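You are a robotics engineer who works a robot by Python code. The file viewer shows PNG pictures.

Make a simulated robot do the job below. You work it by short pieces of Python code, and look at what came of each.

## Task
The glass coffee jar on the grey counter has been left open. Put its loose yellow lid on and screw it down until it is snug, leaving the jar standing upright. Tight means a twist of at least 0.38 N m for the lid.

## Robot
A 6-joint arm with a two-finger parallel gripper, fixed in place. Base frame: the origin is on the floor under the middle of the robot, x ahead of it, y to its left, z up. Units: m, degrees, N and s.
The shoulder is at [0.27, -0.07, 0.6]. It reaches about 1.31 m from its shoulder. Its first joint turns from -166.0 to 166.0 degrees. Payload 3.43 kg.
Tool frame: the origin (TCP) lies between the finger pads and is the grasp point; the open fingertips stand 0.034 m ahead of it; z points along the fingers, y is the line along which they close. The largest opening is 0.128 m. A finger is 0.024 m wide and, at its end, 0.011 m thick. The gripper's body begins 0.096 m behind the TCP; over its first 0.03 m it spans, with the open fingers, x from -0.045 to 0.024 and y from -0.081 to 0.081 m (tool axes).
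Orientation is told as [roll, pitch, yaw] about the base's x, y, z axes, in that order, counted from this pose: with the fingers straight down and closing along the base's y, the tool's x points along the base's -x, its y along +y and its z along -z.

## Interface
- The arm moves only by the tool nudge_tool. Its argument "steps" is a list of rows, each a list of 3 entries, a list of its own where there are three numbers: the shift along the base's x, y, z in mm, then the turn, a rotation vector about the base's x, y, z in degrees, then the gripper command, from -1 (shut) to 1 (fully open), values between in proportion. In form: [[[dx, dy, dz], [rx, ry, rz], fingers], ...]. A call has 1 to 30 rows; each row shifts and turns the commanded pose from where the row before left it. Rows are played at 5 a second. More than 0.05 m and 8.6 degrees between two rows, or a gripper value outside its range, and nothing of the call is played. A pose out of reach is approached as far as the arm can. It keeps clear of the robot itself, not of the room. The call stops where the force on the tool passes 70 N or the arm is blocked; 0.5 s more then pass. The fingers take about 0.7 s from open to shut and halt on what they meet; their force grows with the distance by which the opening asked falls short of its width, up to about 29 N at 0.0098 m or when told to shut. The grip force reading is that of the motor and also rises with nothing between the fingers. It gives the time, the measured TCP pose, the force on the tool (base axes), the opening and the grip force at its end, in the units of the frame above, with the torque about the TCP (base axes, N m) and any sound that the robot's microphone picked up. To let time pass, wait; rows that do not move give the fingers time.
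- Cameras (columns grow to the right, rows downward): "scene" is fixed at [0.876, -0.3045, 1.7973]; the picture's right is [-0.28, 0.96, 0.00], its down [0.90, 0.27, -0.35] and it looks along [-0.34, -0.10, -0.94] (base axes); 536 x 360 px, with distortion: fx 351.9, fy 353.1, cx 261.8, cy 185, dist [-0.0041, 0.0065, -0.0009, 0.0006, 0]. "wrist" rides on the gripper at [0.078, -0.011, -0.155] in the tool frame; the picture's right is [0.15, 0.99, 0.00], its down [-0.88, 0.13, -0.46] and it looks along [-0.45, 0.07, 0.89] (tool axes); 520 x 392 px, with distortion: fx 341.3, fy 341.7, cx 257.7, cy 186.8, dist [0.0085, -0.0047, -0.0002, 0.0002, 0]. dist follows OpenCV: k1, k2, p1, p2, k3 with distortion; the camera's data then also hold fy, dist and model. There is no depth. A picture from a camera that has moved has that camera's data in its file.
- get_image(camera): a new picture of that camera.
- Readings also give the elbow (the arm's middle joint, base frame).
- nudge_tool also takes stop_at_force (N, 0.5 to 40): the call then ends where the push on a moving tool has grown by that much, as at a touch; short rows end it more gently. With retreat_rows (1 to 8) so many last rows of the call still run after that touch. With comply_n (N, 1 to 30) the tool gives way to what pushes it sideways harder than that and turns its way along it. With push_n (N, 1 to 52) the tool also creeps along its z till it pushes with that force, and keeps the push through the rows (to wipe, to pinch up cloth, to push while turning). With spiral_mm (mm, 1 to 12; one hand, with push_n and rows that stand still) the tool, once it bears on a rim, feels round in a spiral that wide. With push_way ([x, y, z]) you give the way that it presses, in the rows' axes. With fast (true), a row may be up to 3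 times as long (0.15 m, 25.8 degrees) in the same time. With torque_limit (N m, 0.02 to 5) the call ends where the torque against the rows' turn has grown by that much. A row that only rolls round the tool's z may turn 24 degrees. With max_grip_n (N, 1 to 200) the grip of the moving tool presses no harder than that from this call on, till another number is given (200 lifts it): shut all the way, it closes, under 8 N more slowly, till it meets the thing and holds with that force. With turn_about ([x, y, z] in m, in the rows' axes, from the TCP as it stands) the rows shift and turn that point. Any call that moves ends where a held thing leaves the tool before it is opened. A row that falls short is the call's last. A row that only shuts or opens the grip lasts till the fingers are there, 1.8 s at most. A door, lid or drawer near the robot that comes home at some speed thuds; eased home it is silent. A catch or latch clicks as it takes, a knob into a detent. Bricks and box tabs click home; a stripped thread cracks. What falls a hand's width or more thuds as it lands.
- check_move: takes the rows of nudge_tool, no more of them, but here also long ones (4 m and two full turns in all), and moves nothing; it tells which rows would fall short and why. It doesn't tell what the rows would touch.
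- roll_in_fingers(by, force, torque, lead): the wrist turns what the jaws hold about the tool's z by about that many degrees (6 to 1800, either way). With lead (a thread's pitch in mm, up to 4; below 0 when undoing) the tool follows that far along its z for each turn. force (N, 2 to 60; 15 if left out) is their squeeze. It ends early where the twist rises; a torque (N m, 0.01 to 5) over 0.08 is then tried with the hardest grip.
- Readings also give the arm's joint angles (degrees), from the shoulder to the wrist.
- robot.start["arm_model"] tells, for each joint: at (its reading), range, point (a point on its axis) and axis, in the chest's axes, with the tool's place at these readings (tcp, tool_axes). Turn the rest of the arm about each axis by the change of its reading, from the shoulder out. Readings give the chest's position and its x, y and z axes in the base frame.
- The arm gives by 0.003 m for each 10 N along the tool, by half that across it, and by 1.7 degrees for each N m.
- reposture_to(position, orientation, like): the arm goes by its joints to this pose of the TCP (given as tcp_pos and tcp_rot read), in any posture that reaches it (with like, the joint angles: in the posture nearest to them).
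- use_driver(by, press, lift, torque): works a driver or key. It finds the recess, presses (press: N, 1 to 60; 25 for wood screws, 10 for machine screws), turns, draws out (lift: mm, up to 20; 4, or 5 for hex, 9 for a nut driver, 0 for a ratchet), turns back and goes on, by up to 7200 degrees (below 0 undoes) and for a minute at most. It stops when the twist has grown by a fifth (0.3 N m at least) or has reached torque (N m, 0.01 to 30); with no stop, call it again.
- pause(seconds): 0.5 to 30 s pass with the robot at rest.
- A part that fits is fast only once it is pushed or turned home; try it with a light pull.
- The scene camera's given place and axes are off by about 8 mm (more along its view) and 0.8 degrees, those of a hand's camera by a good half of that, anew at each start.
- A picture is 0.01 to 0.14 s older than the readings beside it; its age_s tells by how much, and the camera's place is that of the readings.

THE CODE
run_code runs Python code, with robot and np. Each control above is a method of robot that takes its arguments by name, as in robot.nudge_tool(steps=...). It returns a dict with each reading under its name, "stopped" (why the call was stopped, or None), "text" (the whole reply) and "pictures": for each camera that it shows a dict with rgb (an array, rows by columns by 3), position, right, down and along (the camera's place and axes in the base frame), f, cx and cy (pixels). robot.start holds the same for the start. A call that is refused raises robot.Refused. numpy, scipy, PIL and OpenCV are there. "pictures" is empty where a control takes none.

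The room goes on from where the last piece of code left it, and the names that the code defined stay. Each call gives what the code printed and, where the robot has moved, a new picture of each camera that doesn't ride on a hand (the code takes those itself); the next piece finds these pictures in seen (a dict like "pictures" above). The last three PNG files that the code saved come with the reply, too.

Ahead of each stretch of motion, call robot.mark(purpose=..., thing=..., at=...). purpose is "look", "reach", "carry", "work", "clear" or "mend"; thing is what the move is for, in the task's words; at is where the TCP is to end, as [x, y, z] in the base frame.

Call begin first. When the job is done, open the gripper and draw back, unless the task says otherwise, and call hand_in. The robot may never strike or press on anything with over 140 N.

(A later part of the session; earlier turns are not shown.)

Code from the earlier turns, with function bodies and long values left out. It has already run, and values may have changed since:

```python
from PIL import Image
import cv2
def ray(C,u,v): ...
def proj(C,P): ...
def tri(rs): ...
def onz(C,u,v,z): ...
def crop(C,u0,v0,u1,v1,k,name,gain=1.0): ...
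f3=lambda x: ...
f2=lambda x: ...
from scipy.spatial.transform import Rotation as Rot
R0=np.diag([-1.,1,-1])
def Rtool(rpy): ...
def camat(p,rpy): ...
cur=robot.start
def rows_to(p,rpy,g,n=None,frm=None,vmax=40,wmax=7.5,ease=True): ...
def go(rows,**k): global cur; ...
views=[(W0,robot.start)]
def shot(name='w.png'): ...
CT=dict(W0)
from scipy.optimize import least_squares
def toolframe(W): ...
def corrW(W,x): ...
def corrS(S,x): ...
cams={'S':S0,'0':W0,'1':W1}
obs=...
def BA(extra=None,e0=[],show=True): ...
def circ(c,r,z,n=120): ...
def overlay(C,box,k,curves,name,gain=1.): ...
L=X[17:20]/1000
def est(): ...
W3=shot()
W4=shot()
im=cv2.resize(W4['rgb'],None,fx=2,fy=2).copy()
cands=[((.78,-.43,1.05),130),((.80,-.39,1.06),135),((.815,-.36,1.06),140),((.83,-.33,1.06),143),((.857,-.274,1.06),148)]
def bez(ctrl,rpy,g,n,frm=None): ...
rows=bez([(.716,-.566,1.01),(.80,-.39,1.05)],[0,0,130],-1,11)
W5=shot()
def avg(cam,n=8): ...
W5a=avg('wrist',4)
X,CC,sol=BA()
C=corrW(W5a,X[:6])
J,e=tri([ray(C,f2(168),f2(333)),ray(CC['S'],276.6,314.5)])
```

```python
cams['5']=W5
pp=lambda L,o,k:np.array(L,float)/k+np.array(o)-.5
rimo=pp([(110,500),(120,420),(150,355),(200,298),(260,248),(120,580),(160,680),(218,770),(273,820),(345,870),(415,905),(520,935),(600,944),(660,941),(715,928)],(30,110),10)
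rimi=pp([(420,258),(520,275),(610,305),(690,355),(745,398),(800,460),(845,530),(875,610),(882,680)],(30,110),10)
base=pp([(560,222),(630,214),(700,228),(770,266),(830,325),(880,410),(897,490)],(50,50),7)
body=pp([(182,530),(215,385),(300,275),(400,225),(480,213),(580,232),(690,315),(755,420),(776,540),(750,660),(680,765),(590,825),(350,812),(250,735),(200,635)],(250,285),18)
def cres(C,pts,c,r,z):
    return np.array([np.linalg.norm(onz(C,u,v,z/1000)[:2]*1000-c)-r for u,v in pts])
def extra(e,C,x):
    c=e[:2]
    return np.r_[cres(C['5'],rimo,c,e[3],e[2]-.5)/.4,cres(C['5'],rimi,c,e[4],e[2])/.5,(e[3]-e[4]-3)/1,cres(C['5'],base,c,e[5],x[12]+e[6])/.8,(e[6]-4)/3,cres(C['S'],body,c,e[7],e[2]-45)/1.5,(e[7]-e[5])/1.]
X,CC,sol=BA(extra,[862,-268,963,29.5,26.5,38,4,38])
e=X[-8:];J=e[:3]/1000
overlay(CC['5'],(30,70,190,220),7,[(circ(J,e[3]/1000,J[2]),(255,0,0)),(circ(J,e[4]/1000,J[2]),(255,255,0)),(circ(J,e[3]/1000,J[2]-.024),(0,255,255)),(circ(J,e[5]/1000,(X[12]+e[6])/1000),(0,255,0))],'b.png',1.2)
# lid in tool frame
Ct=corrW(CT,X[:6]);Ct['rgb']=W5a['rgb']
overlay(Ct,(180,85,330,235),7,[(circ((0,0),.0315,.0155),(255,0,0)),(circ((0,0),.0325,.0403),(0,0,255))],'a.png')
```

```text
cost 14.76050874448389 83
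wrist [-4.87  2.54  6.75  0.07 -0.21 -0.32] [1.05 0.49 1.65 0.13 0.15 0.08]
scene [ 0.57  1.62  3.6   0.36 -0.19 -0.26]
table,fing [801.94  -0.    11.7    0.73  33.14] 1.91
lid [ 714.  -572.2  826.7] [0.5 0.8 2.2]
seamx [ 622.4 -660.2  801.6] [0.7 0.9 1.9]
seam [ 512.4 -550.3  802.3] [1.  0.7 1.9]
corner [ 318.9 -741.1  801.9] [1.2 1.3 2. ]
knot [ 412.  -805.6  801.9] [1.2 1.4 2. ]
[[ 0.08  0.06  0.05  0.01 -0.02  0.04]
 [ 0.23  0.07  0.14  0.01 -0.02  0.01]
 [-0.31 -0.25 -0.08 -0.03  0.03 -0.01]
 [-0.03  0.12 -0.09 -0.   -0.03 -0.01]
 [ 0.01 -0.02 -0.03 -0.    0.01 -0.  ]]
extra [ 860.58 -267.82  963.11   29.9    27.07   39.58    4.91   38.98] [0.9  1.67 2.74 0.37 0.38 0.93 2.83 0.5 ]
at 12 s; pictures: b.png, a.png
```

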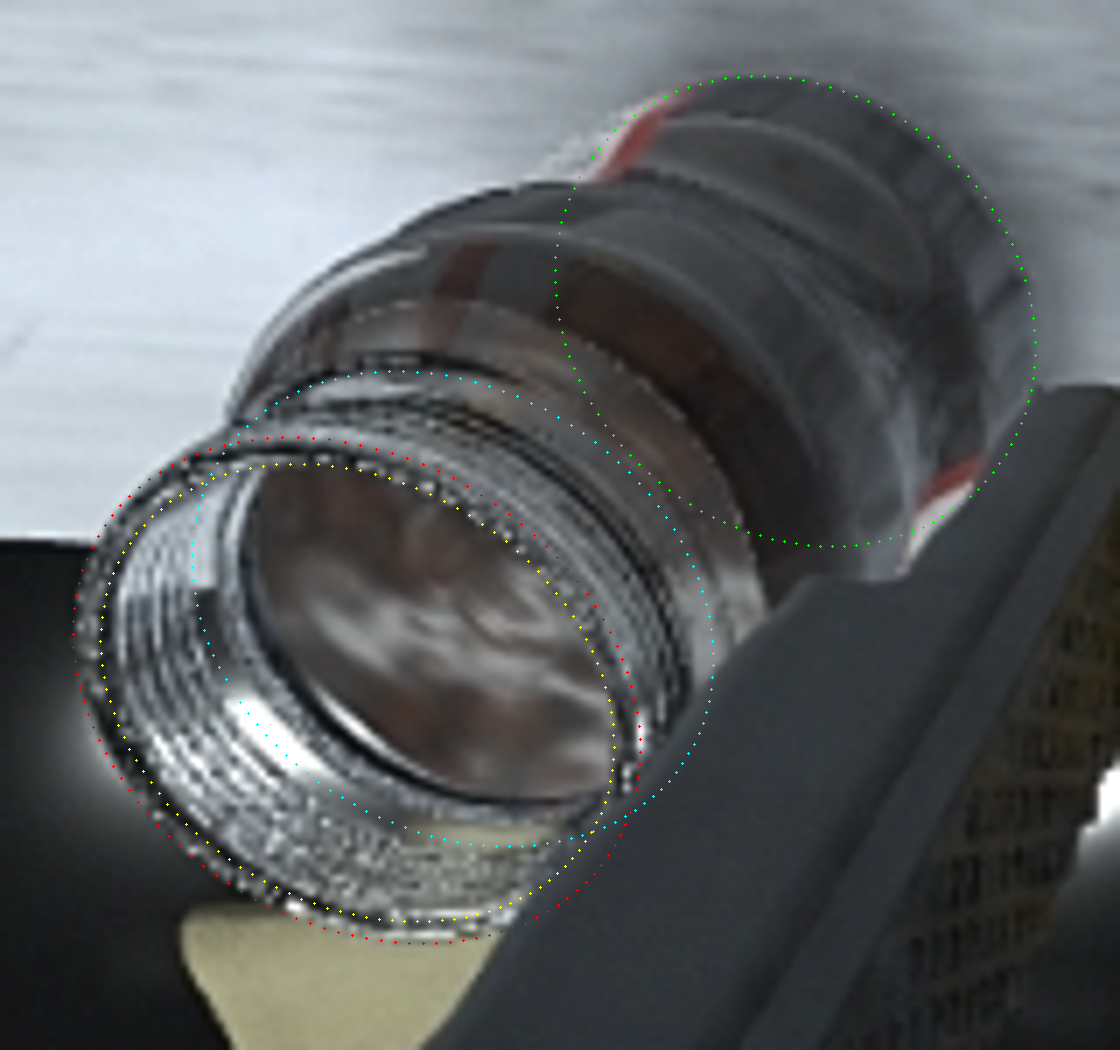

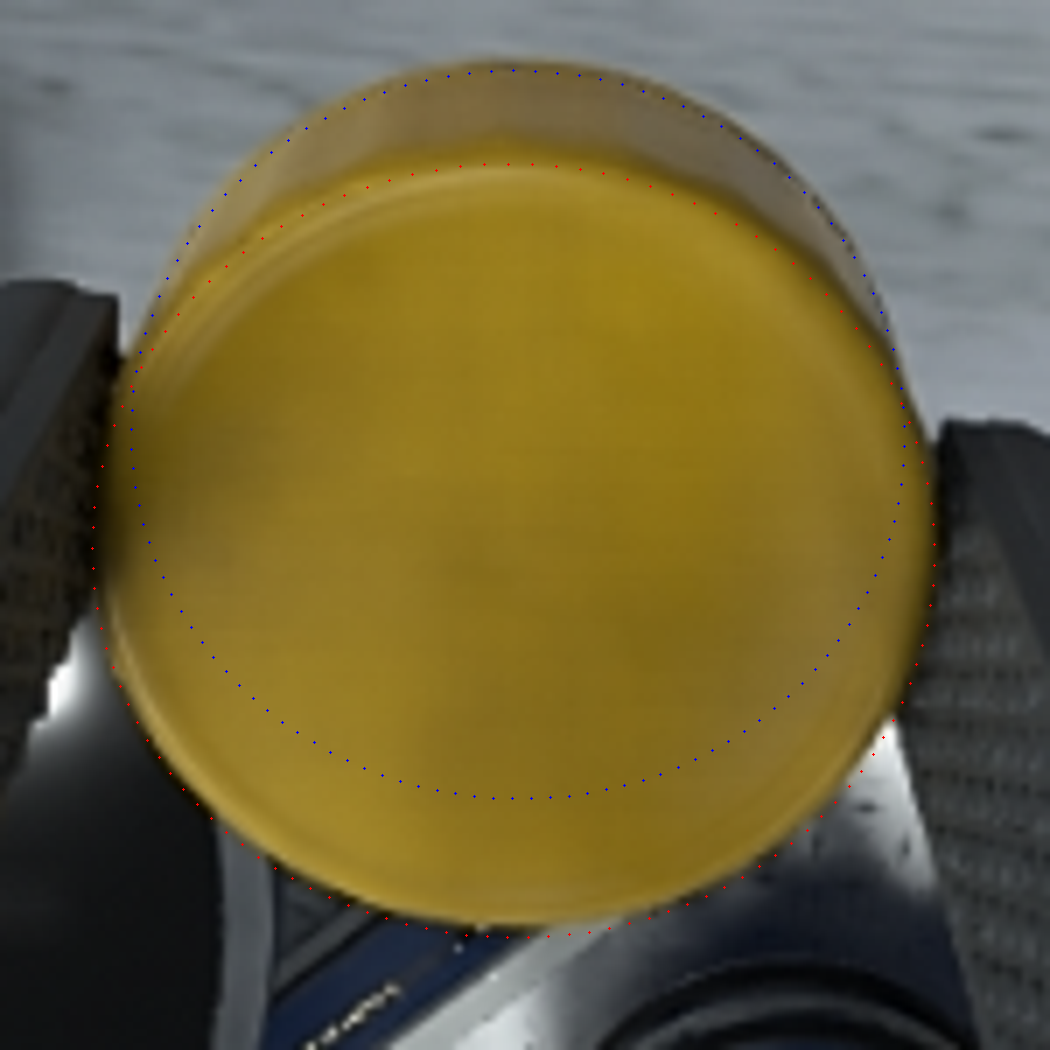

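```python
rows=bez([(.855,-.279,1.055),(.8602,-.2675,1.038)],[0,0,146],-1,7)
print(robot.check_move(steps=rows)['text'])
robot.mark(purpose='carry',thing='yellow lid',at=[.8602,-.2675,.99])
go(rows)
W6=shot();print(est());W6a=avg('wrist',4)
C=corrW(W6a,X[:6])
crop(W6a,190,35,320,145,8,'a.png',1.4)
overlay(C,(190,35,320,145),8,[(circ(J,e[3]/1000,J[2]),(255,0,0)),(circ(J,e[4]/1000,J[2]),(255,255,0)),(circ(J,e[3]/1000,J[2]-.024),(0,255,255)),(circ(J,e[5]/1000,(X[12]+e[6])/1000),(0,255,0))],'b.png',1.4)
```

```text
every row is in reach
clock: 13.3
tcp_pos: [0.8609, -0.2678, 1.0365]
tcp_rot: [-0.2, -0.2, 146.1]
force: [0.5, -0.6, -0.8]
moment: [-0.01, 0.02, 0.0]
width: 0.0646
grip_force: 28.9
joint angles: [18.6, 10.9, 0.0, 68.1, 0.1, 101.0, -164.7]
elbow: [0.4144, -0.1176, 1.1539]
joints allow a turn about the tool's z of: [330.0, 0.0]
chest position: [0.2726, 0.0012, 0.5978]
chest axes: [[1.0, 0.0001, -0.0017], [-0.0001, 1.0, 0.0012], [0.0017, -0.0012, 1.0]]
(array([ 0.8606, -0.2676,  1.0375]), array([ -0.1578,  -0.1657, 146.0634]))
[0. 0. 0.] [ 0.9308 -0.3023  1.1937]
at 13 s; pictures: scene, w.png, a.png, b.png
```

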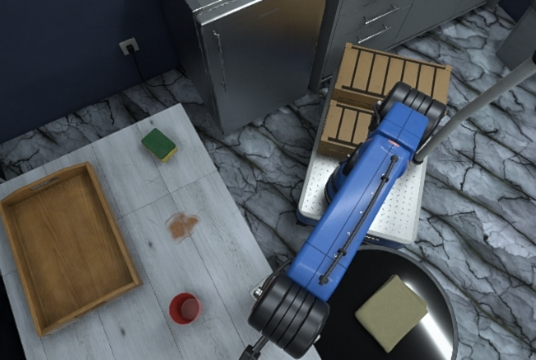

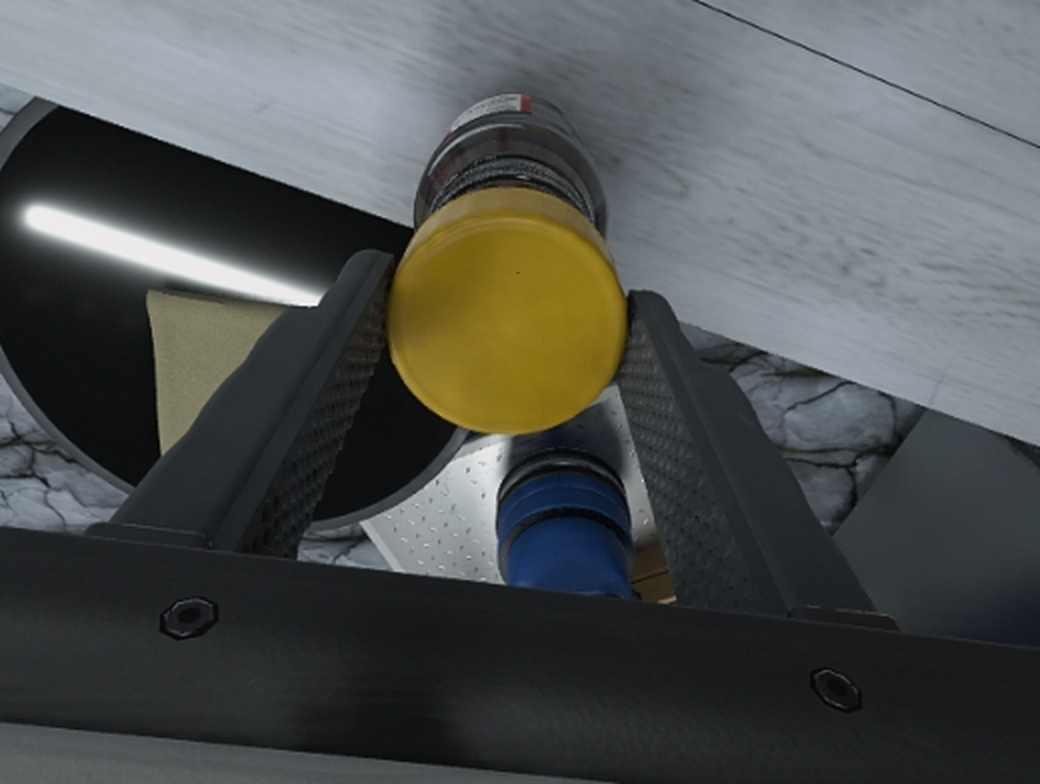

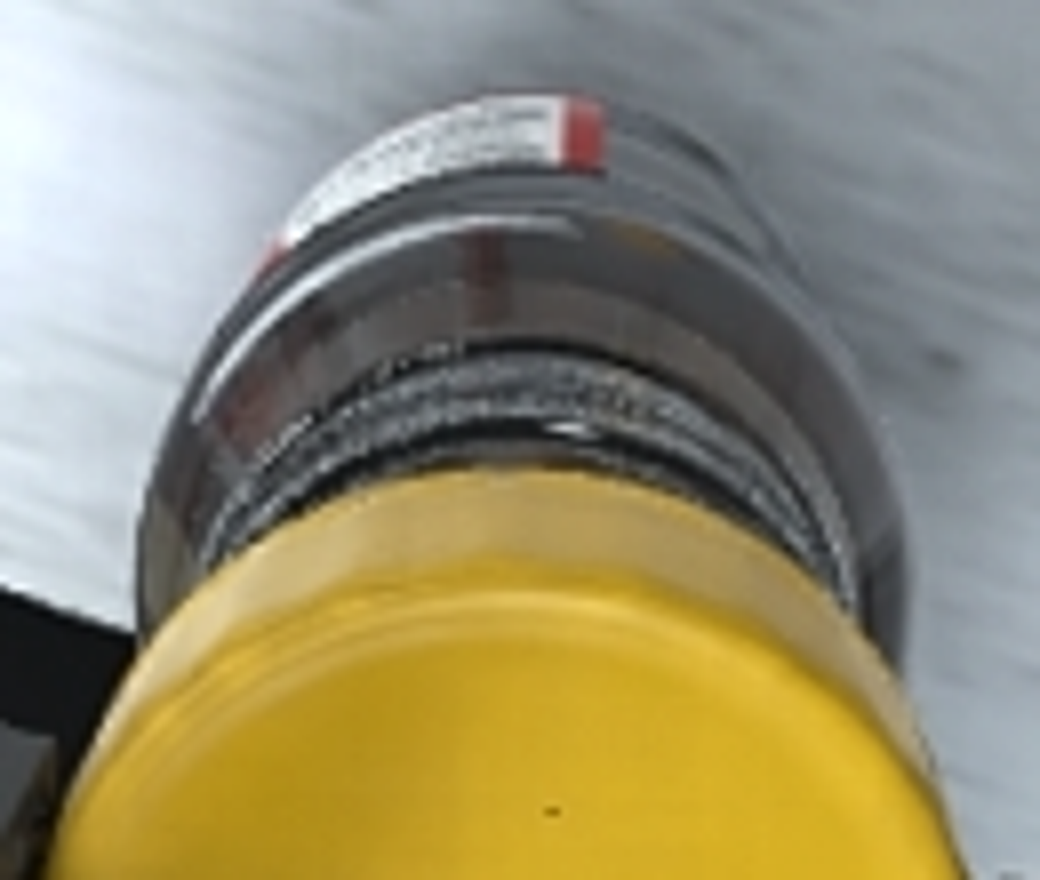

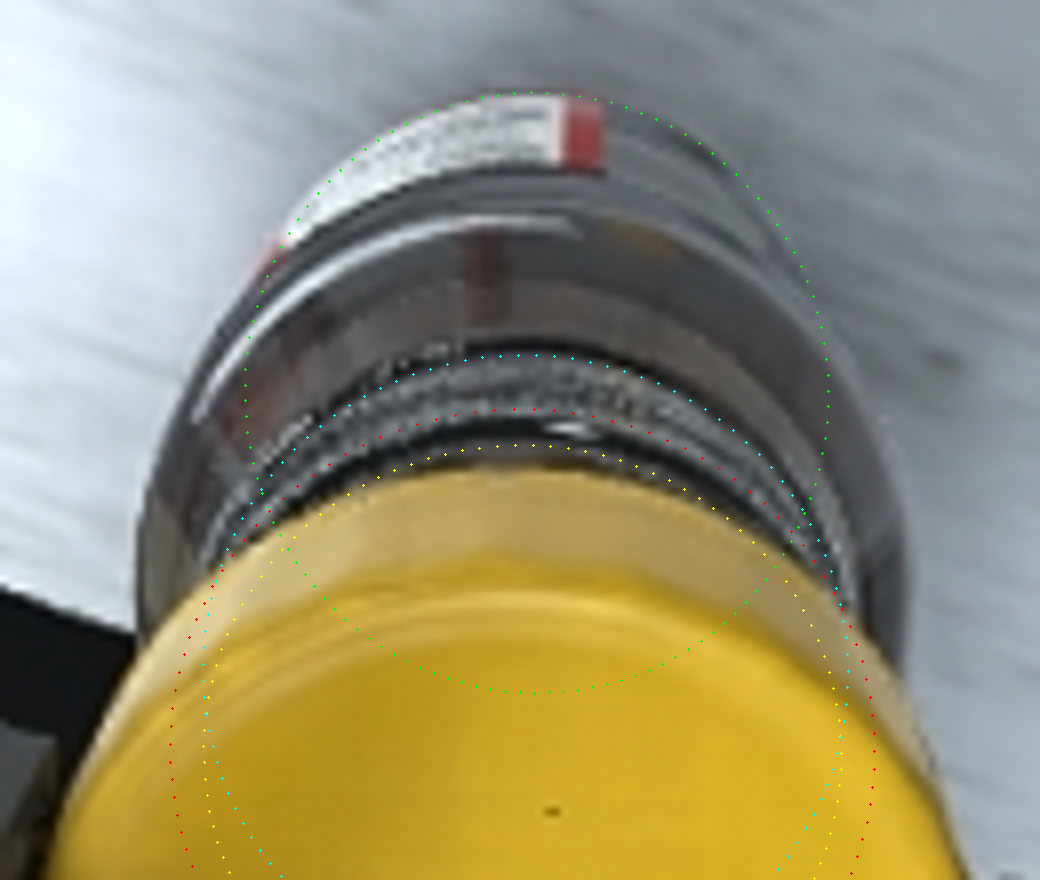

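```python
p,r=est()
rows=rows_to([.8599,-.2674,1.008],[0,0,146],-1,n=6,frm=(p,r),ease=False)+[[[0,0,-2],[0,0,0],-1]]*15
robot.mark(purpose='carry',thing='yellow lid',at=[.8599,-.2674,.985])
go(rows,stop_at_force=4)
W7=shot();print(est());W7a=avg('wrist',4)
C=corrW(W7a,X[:6])
overlay(C,(170,35,340,225),5,[(circ(J,e[3]/1000,J[2]),(255,0,0)),(circ(J,e[3]/1000,J[2]-.024),(0,255,255)),(circ(J,e[5]/1000,(X[12]+e[6])/1000),(0,255,0))],'b.png',1.4)
Ct['rgb']=W7a['rgb']
overlay(Ct,(180,85,330,235),7,[(circ((0,0),.0315,.0155),(255,0,0)),(circ((0,0),.0325,.0403),(0,0,255))],'a.png')
```

```text
clock: 15.7
tcp_pos: [0.8615, -0.2686, 1.0046]
tcp_rot: [0.1, 0.1, 146.0]
force: [0.5, 0.0, -0.3]
moment: [-0.01, 0.0, -0.01]
width: 0.0646
grip_force: 29.1
joint angles: [18.4, 9.7, 0.0, 73.6, -0.2, 96.5, -164.5]
elbow: [0.4034, -0.1132, 1.1586]
joints allow a turn about the tool's z of: [330.0, 0.0]
chest position: [0.2726, 0.0012, 0.5978]
chest axes: [[1.0, 0.0, -0.0017], [0.0, 1.0, 0.0012], [0.0017, -0.0012, 1.0]]
stopped in row 10: the force on the tool changed by as much as was asked; the commanded pose now lies on the row's line, as far along as the tool got
(array([ 0.8605, -0.2689,  1.0044]), array([  0.144 ,   0.1057, 145.9867]))
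[0. 0. 0.] [ 0.93   -0.3032  1.1596]
at 16 s; pictures: scene, w.png, b.png, a.png
```

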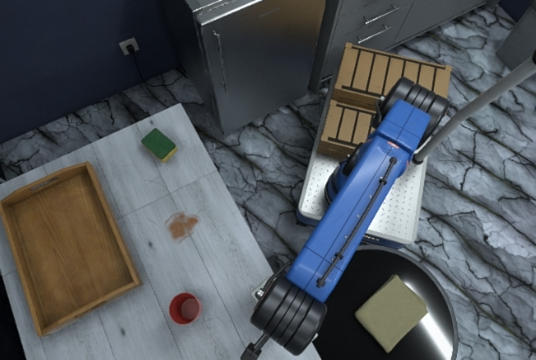

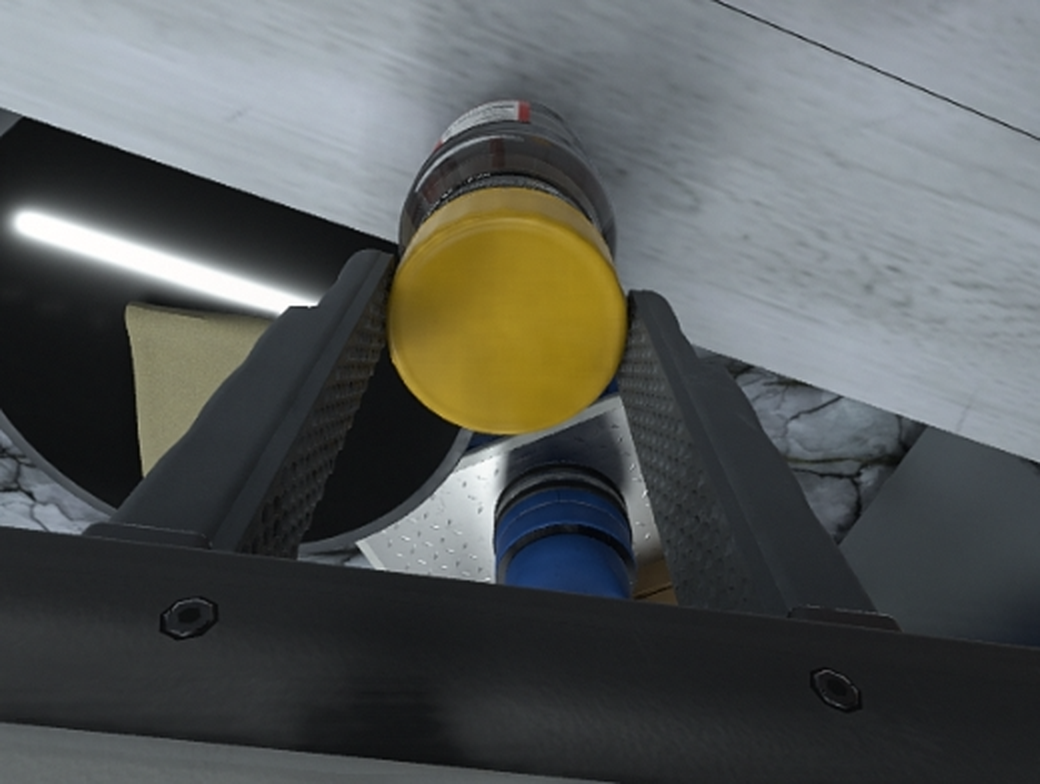

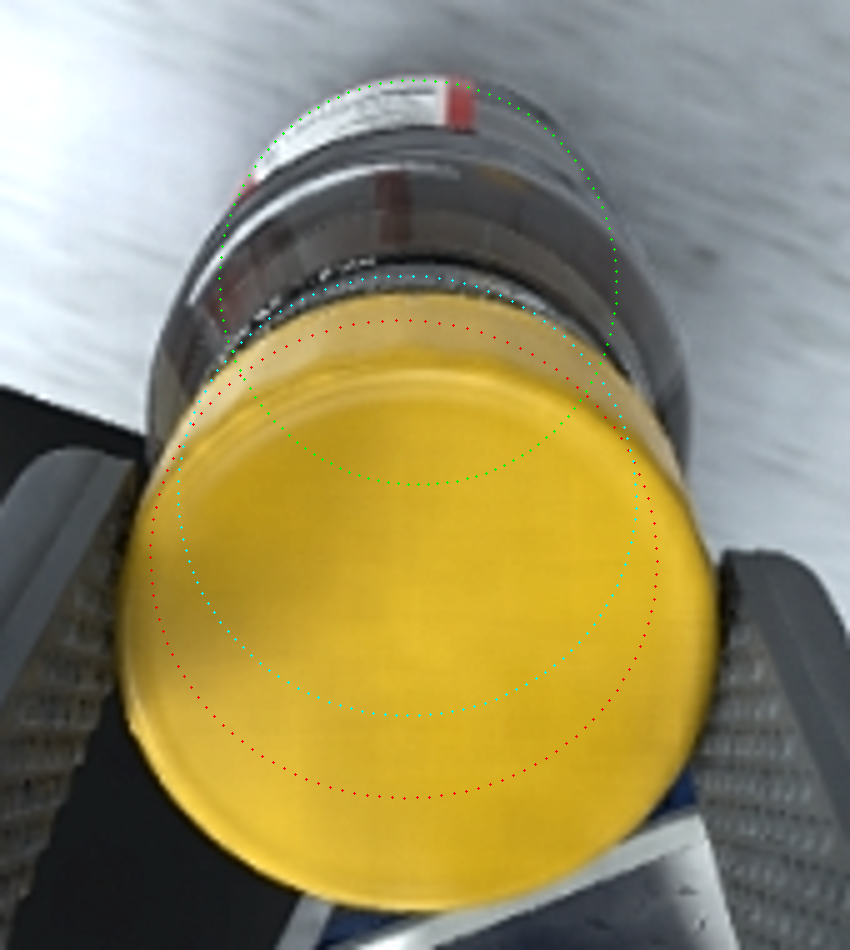

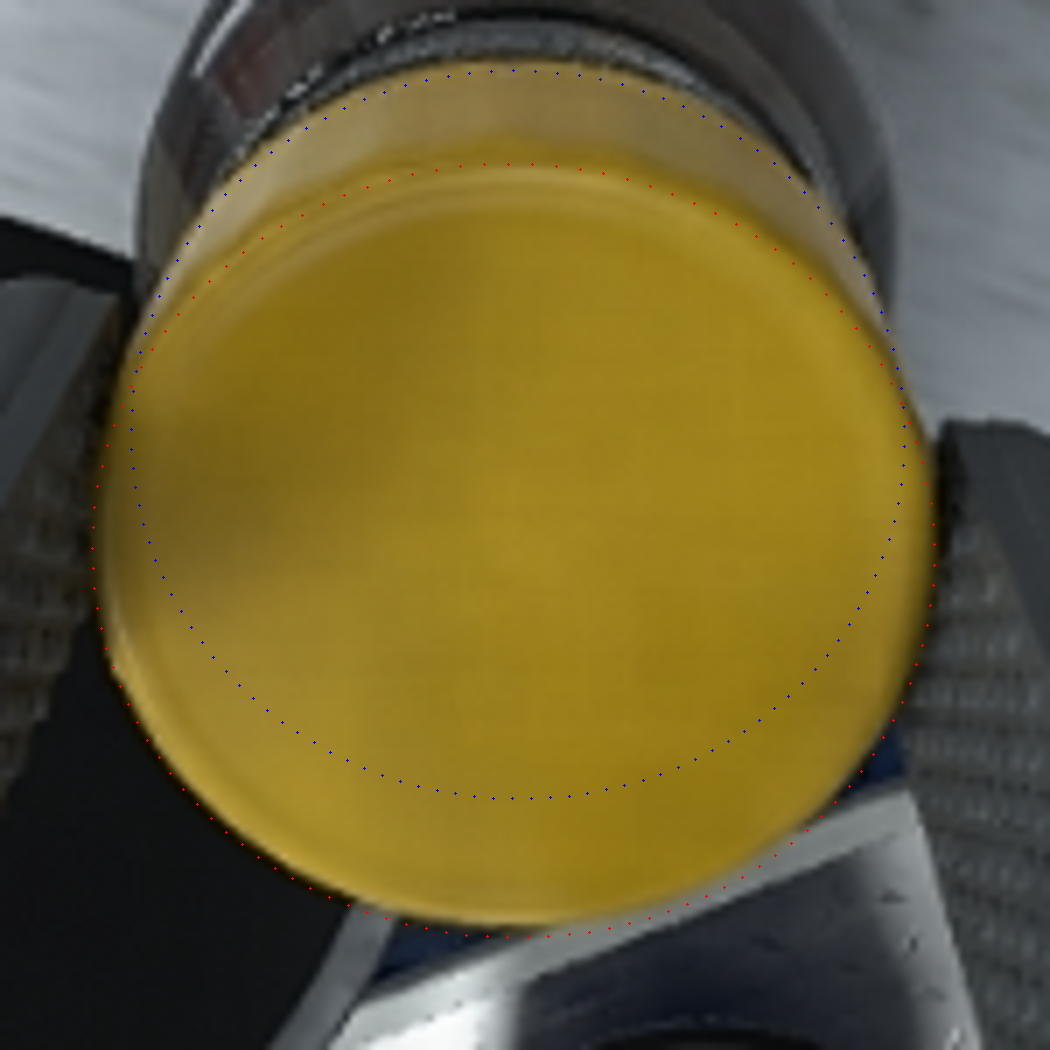

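```python
am=robot.start['arm_model']
def fk(c):
    q=np.array(c['joint angles'])-np.array(am['at']);T=np.eye(4)
    for i in range(7):
        ax=np.array(am['axis'][i])
        if np.linalg.norm(ax)<.5:continue
        R=Rot.from_rotvec(ax/np.linalg.norm(ax)*q[i],degrees=True).as_matrix();pt=np.array(am['point'][i])
        M=np.eye(4);M[:3,:3]=R;M[:3,3]=pt-R@pt;T=T@M
    A=np.array(c['chest axes']).T
    p=A@(T[:3,:3]@am['tcp']+T[:3,3])+c['chest position'];R=A@T[:3,:3]@np.array(am['tool_axes']).T
    return p,Rot.from_matrix(R@R0).as_euler('xyz',degrees=True)
for W,c in views[5:]:print(c['tcp_pos'],toolframe(W)[1],fk(c))
# rectified top views at the neck-foot height, in base axes
def rect(C,c,z,half=.05,n=1000,gain=1.5):
    g=np.linspace(-half,half,n);a,b=np.meshgrid(g,g)
    ex=np.array([-.559,-.829,0]);ey=np.array([-.829,.559,0])
    P=np.array([c[0],c[1],z])+a.reshape(-1,1)*ex+b.reshape(-1,1)*ey
    q=proj(C,P).reshape(n,n,2).astype(np.float32)
    return np.clip(cv2.remap(C['rgb'],q[...,0],q[...,1],cv2.INTER_CUBIC)*gain,0,255).astype(np.uint8)
for nm,Wx,z in(('a.png',W6a,.963),('b.png',W7a,.963),('c.png',W5a,.963)):
    im=rect(corrW(Wx,X[:6]),J,z)
    for r_,col in((270,(255,255,0)),(299,(255,0,0)),(325,(0,0,255))):cv2.circle(im,(500,500),r_,col,1)
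    Image.fromarray(im).save(nm)
for Wx,pts in((W6a,pp([(136,590),(908,590)],(190,35),8)),(W7a,pp([(138,230),(895,260)],(180,85),7))):
    C=corrW(Wx,X[:6]);out=[]
    for u,v in pts:
        o,d=ray(C,u,v);o2,d2=ray(C,u,v+1);n=np.cross(d,d2);n/=np.linalg.norm(n)
        out.append(n@(np.array([J[0],J[1],.915])-o)*1000)
    print(out)
```

```text
[0.8007, -0.3914, 1.051] [ 0.7991 -0.3895  1.0511] (array([ 0.8004, -0.3868,  1.053 ]), array([ -0.1607,   0.561 , 129.99  ]))
[0.8609, -0.2678, 1.0365] [ 0.8602 -0.2674  1.0386] (array([ 0.8622, -0.2657,  1.0387]), array([ -0.0512,  -0.0399, 146.1297]))
[0.8615, -0.2686, 1.0046] [ 0.8595 -0.2693  1.0042] (array([ 0.8607, -0.2644,  1.0062]), array([  0.1814,   0.2319, 146.0823]))
[np.float64(-39.02260813282607), np.float64(37.94108665776618)]
[np.float64(-36.925182682674155), np.float64(39.63256120766574)]
at 16 s; pictures: a.png, b.png, c.png
```

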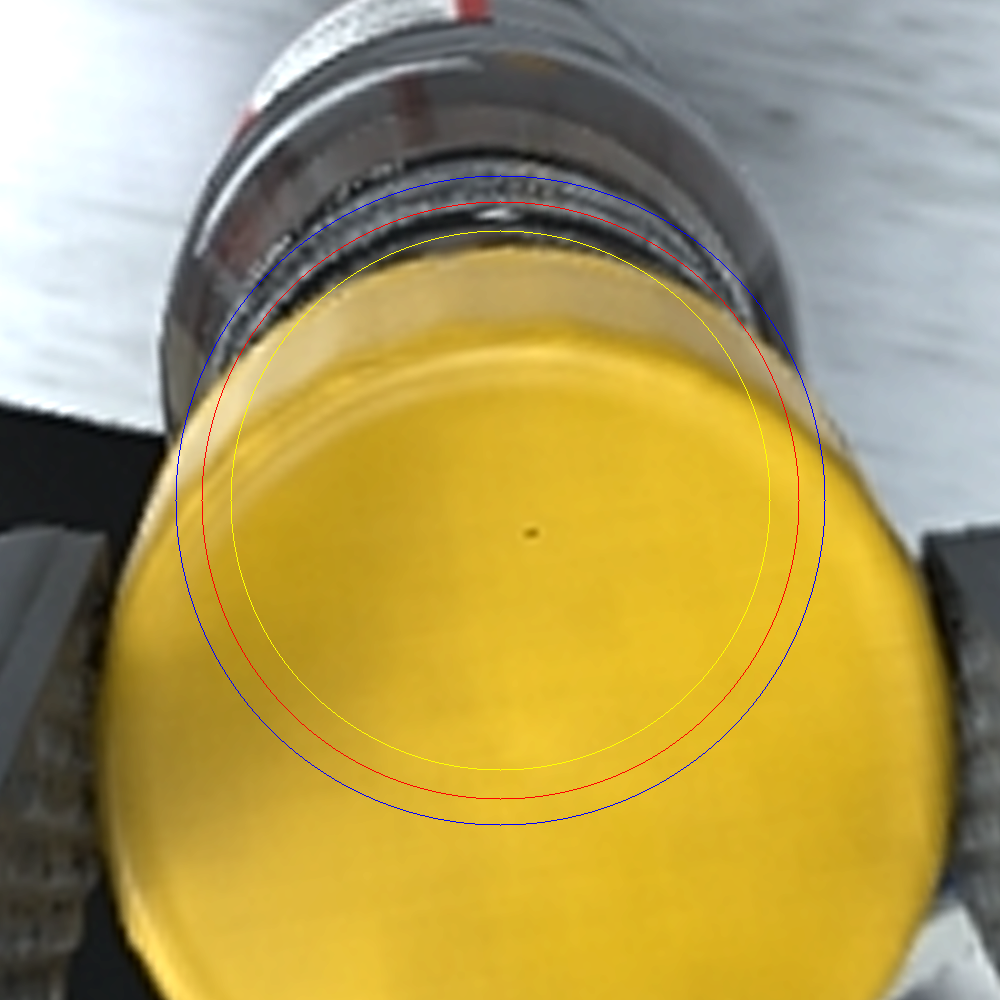

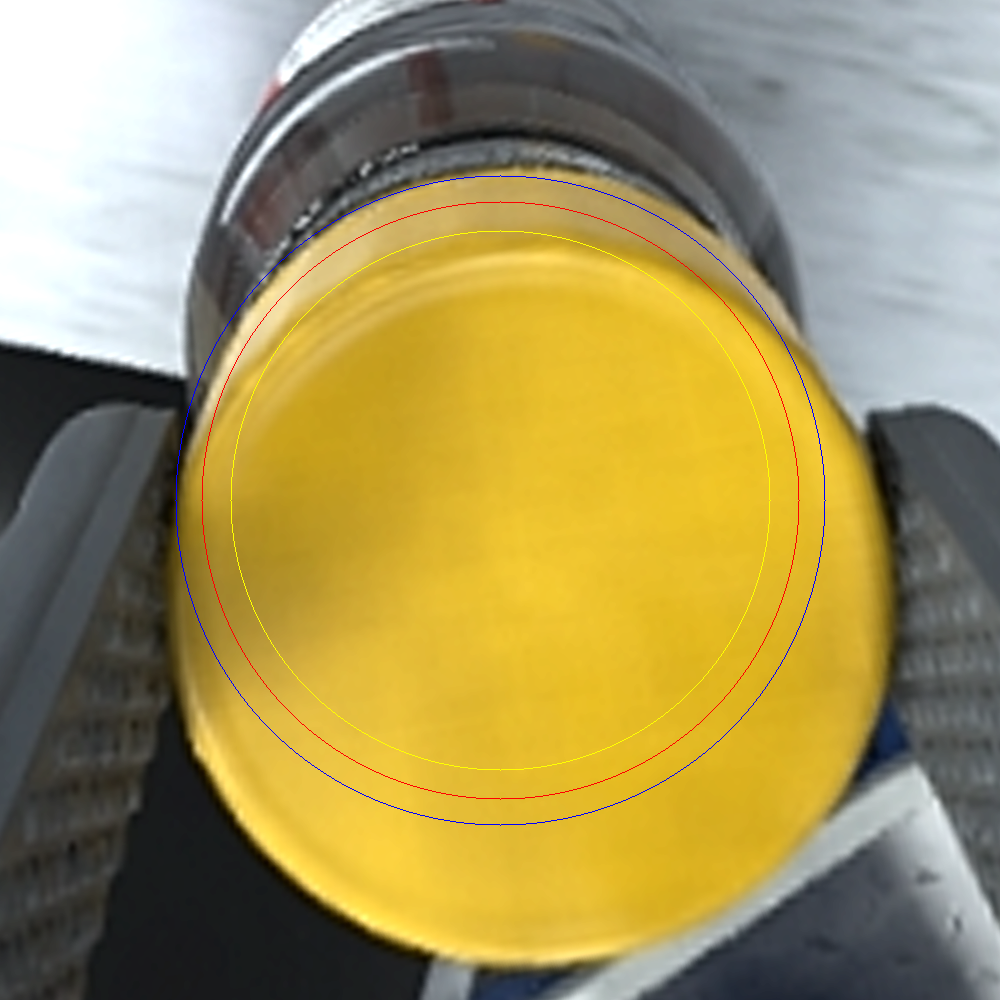

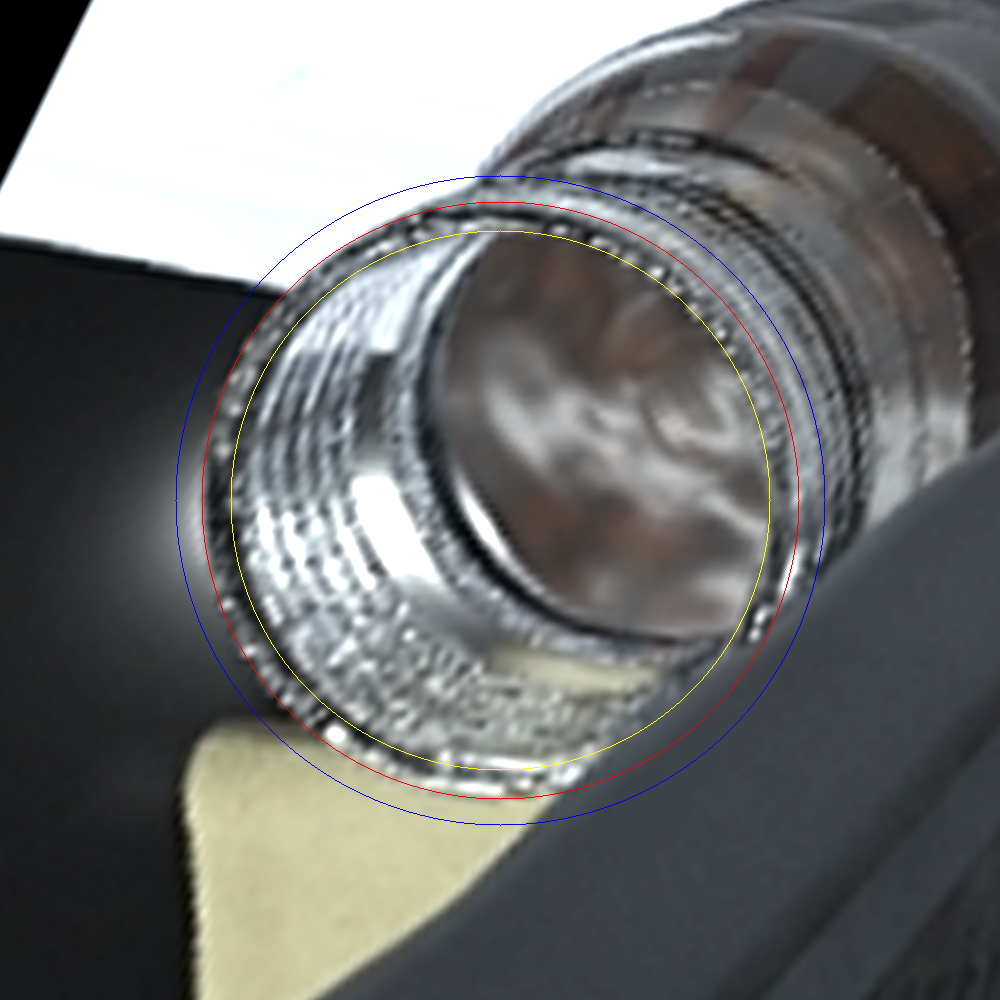

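```python
from scipy.ndimage import map_coordinates,gaussian_filter1d
def radial(C,img,c,z,angs,r0,r1,sign,n=80):
    out=[]
    for a in angs:
        rr=np.linspace(r0,r1,n);P=np.stack([c[0]+rr*np.cos(a),c[1]+rr*np.sin(a),z+0*rr],1);q=proj(C,P)
        v=map_coordinates(img,[q[:,1],q[:,0]],order=3);g=gaussian_filter1d(v,2,order=1)*sign
        i=np.argmax(g[3:-3])+3;out.append(P[i])
    return np.array(out)
def fitc(P,r=None):
    f=(lambda x:np.linalg.norm(P[:,:2]*1000-x[:2],axis=1)-(x[2] if r is None else r))
    s=least_squares(f,[0,0,30.],loss='soft_l1',f_scale=.2);return s.x.round(2),np.std(s.fun).round(2)
im=W5a['rgb'].astype(float);g=im[...,2]
P=radial(Ct,g,(0,0),.0403,np.radians(np.arange(-58,59,2)),.031,.037,1);print('lid bottom',fitc(P),fitc(P,32.5),fitc(P,33))
g=W4['rgb'].astype(float)[...,2]
P2=radial(Ct,g,(0,0),.0165,np.radians(np.arange(115,246,2)),.028,.035,1);print('lid top far',fitc(P2),fitc(P2,31.5))
for nm,Wx in(('a.png',W6a),('b.png',W7a)):
    R,p=toolframe(Wx);zz=p[2]-.918;g=Wx['rgb'].astype(float).mean(2)
    P=radial(Ct,g,(0,0),zz,np.radians(np.r_[np.arange(-88,-45,2),np.arange(50,76,2)]),.036,.043,1)
    c,sd=fitc(P);up=R.T@[0,0,1.]
    print('shoulder',c,sd,'at rim',c[:2]+up[:2]*45)
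    Ct['rgb']=Wx['rgb'];overlay(Ct,(190,35,320,145),8,[(P,(255,0,0))],nm,1.4)
```

```text
lid bottom (array([ 0.78, -0.06, 32.54]), np.float64(0.1)) (array([ 0.83, -0.06, 30.  ]), np.float64(0.1)) (array([ 0.25, -0.08, 30.  ]), np.float64(0.13))
lid top far (array([-0.7 , -0.47, 30.6 ]), np.float64(0.76)) (array([ 0.29, -0.18, 30.  ]), np.float64(0.78))
shoulder [-0.17 -0.14 39.06] 0.8 at rim [-0.2738 -0.2312]
shoulder [-0.19 -0.72 39.06] 0.77 at rim [-0.1014 -0.5714]
at 16 s; pictures: a.png, b.png
```

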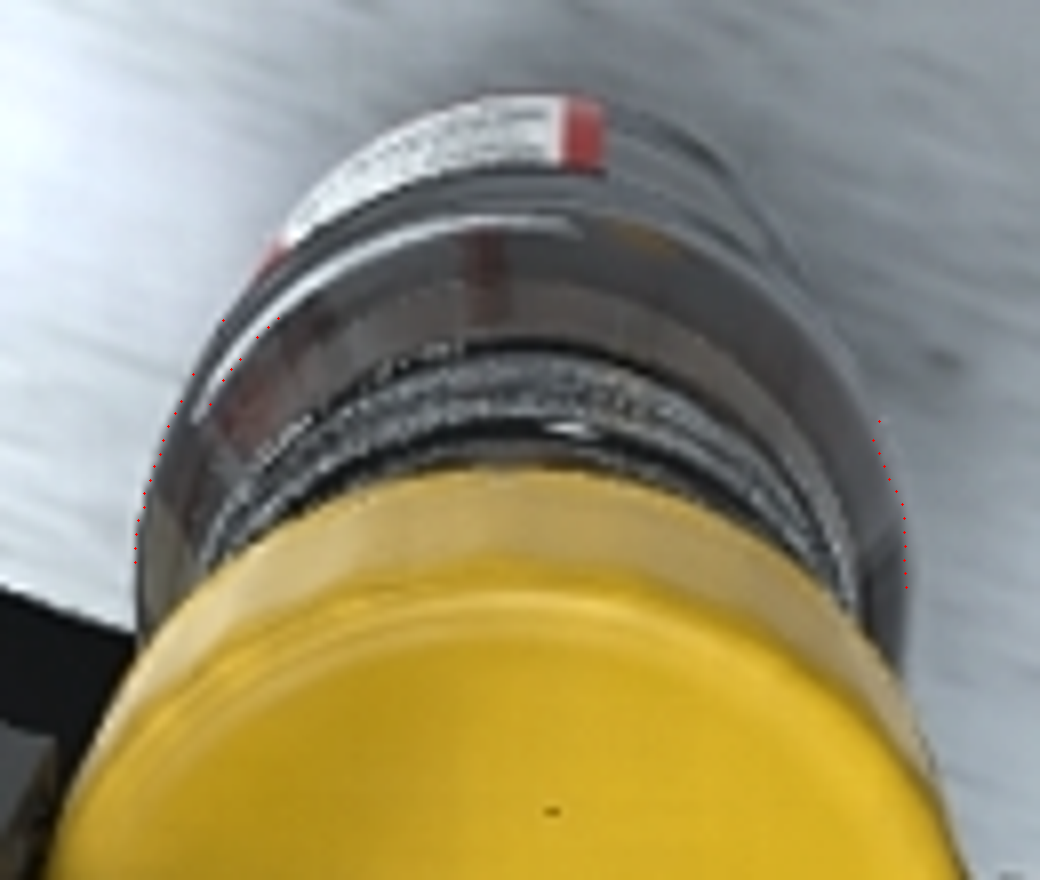

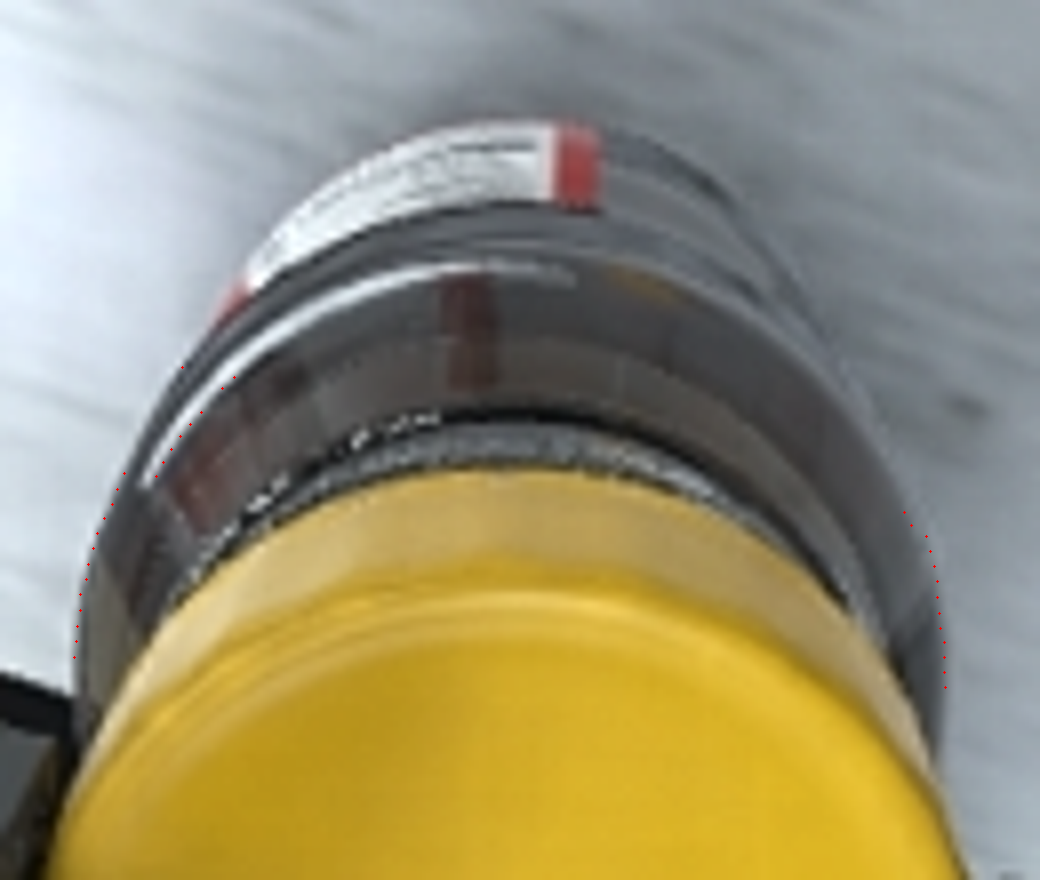

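```python
robot.mark(purpose='work',thing='yellow lid',at=[.860,-.268,.985])
Z=[[0,0,0],[0,0,0],-1]
go([[[-.2,.7,0],[0,0,0],-1]]+[Z]*9,push_n=7)
def look():
    global Wn,Wna
    Wn=shot();print(est());Wna=avg('wrist',4)
    Ct['rgb']=Wna['rgb']
    overlay(Ct,(170,35,340,225),6,[(circ((.0007,0),.0315,.0155),(255,0,0)),(circ((.0008,0),.0325,.0403),(0,0,255))],'a.png',1.3)
    return Wna
W8a=look()
```

```text
clock: 17.9
tcp_pos: [0.8608, -0.2677, 0.984]
tcp_rot: [0.2, 0.1, 146.0]
force: [0.0, -1.6, 6.8]
mean force: [0.58, -0.92, 0.98]
moment: [0.0, -0.01, -0.01]
width: 0.0646
grip_force: 28.9
joint angles: [18.4, 9.3, 0.0, 76.4, -0.2, 94.1, -164.4]
elbow: [0.4002, -0.112, 1.1537]
joints allow a turn about the tool's z of: [330.0, 0.0]
chest position: [0.2725, 0.0012, 0.5979]
chest axes: [[1.0, 0.0, -0.0015], [0.0, 1.0, 0.0012], [0.0015, -0.0012, 1.0]]
(array([ 0.8602, -0.2673,  0.985 ]), array([  0.2311,   0.1176, 145.9739]))
[0. 0. 0.] [ 0.9302 -0.3006  1.1415]
at 18 s; pictures: scene, w.png, a.png
```

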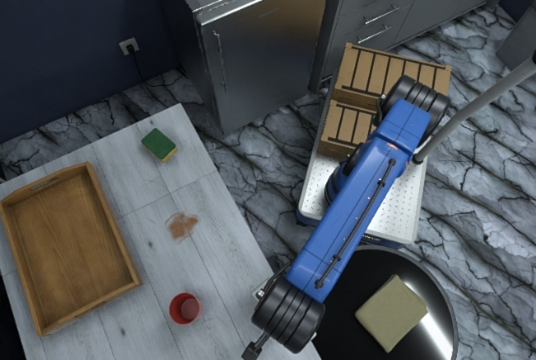

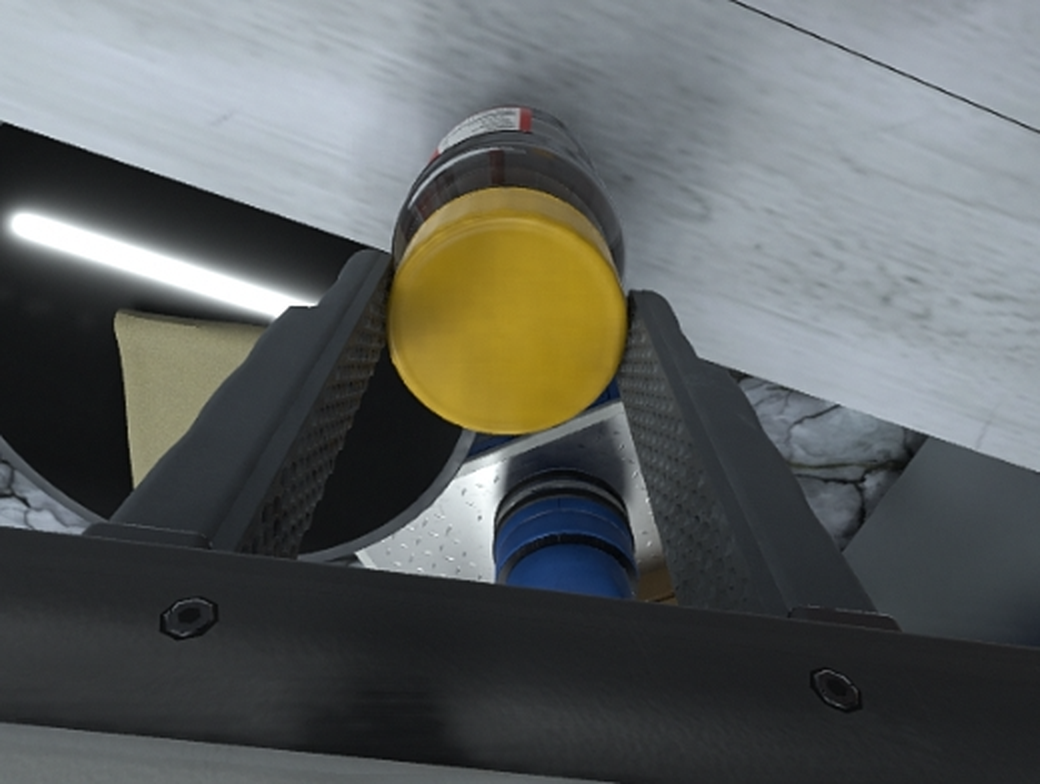

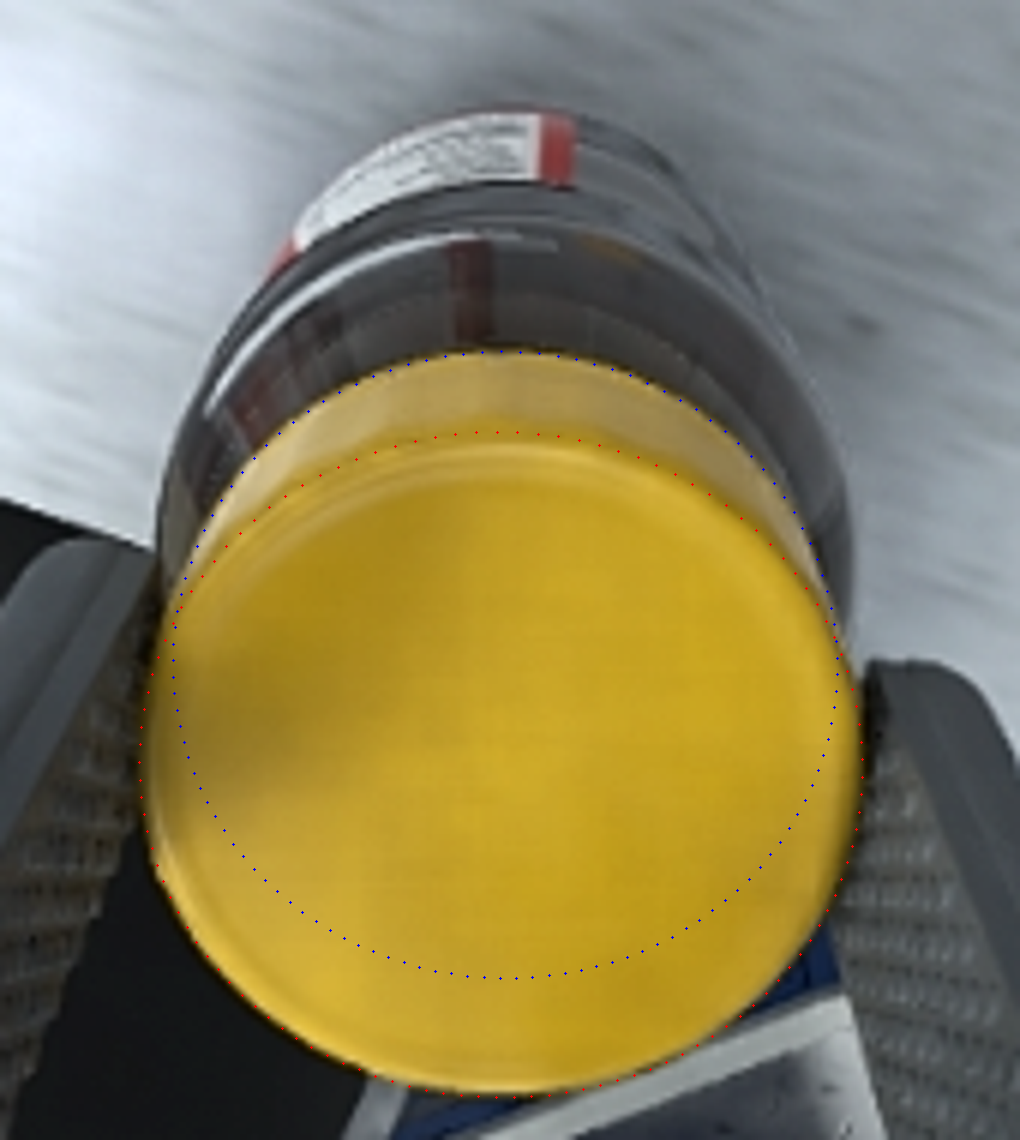

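```python
def lidoff():
    return (Rtool(cur['tcp_rot'])@np.array([.0007,0,0])).tolist()
robot.mark(purpose='work',thing='yellow lid',at=[.8605,-.2677,.982])
rows=[[[0,0,0],[0,0,-a],-1] for a in [4]+[8]*22]
go(rows,push_n=15,torque_limit=.3,turn_about=lidoff())
W9a=look()
```

```text
clock: 22.9
tcp_pos: [0.8615, -0.2693, 0.9826]
tcp_rot: [-0.1, 0.1, -33.7]
force: [-1.1, -0.9, 11.3]
moment: [0.0, -0.02, 0.08]
width: 0.0646
grip_force: 29.3
joint angles: [18.5, 9.5, 0.0, 76.5, 0.0, 94.0, 15.2]
elbow: [0.4009, -0.1155, 1.1589]
joints allow a turn about the tool's z of: [150.0, -180.0]
chest position: [0.2724, 0.0013, 0.598]
chest axes: [[1.0, 0.0, -0.0012], [0.0, 1.0, 0.0011], [0.0012, -0.0011, 1.0]]
(array([ 0.861 , -0.2688,  0.9822]), array([ -0.0514,   0.1283, -33.6942]))
[0. 0. 0.] [ 0.7902 -0.2344  1.1373]
at 23 s; pictures: scene, w.png, a.png
```

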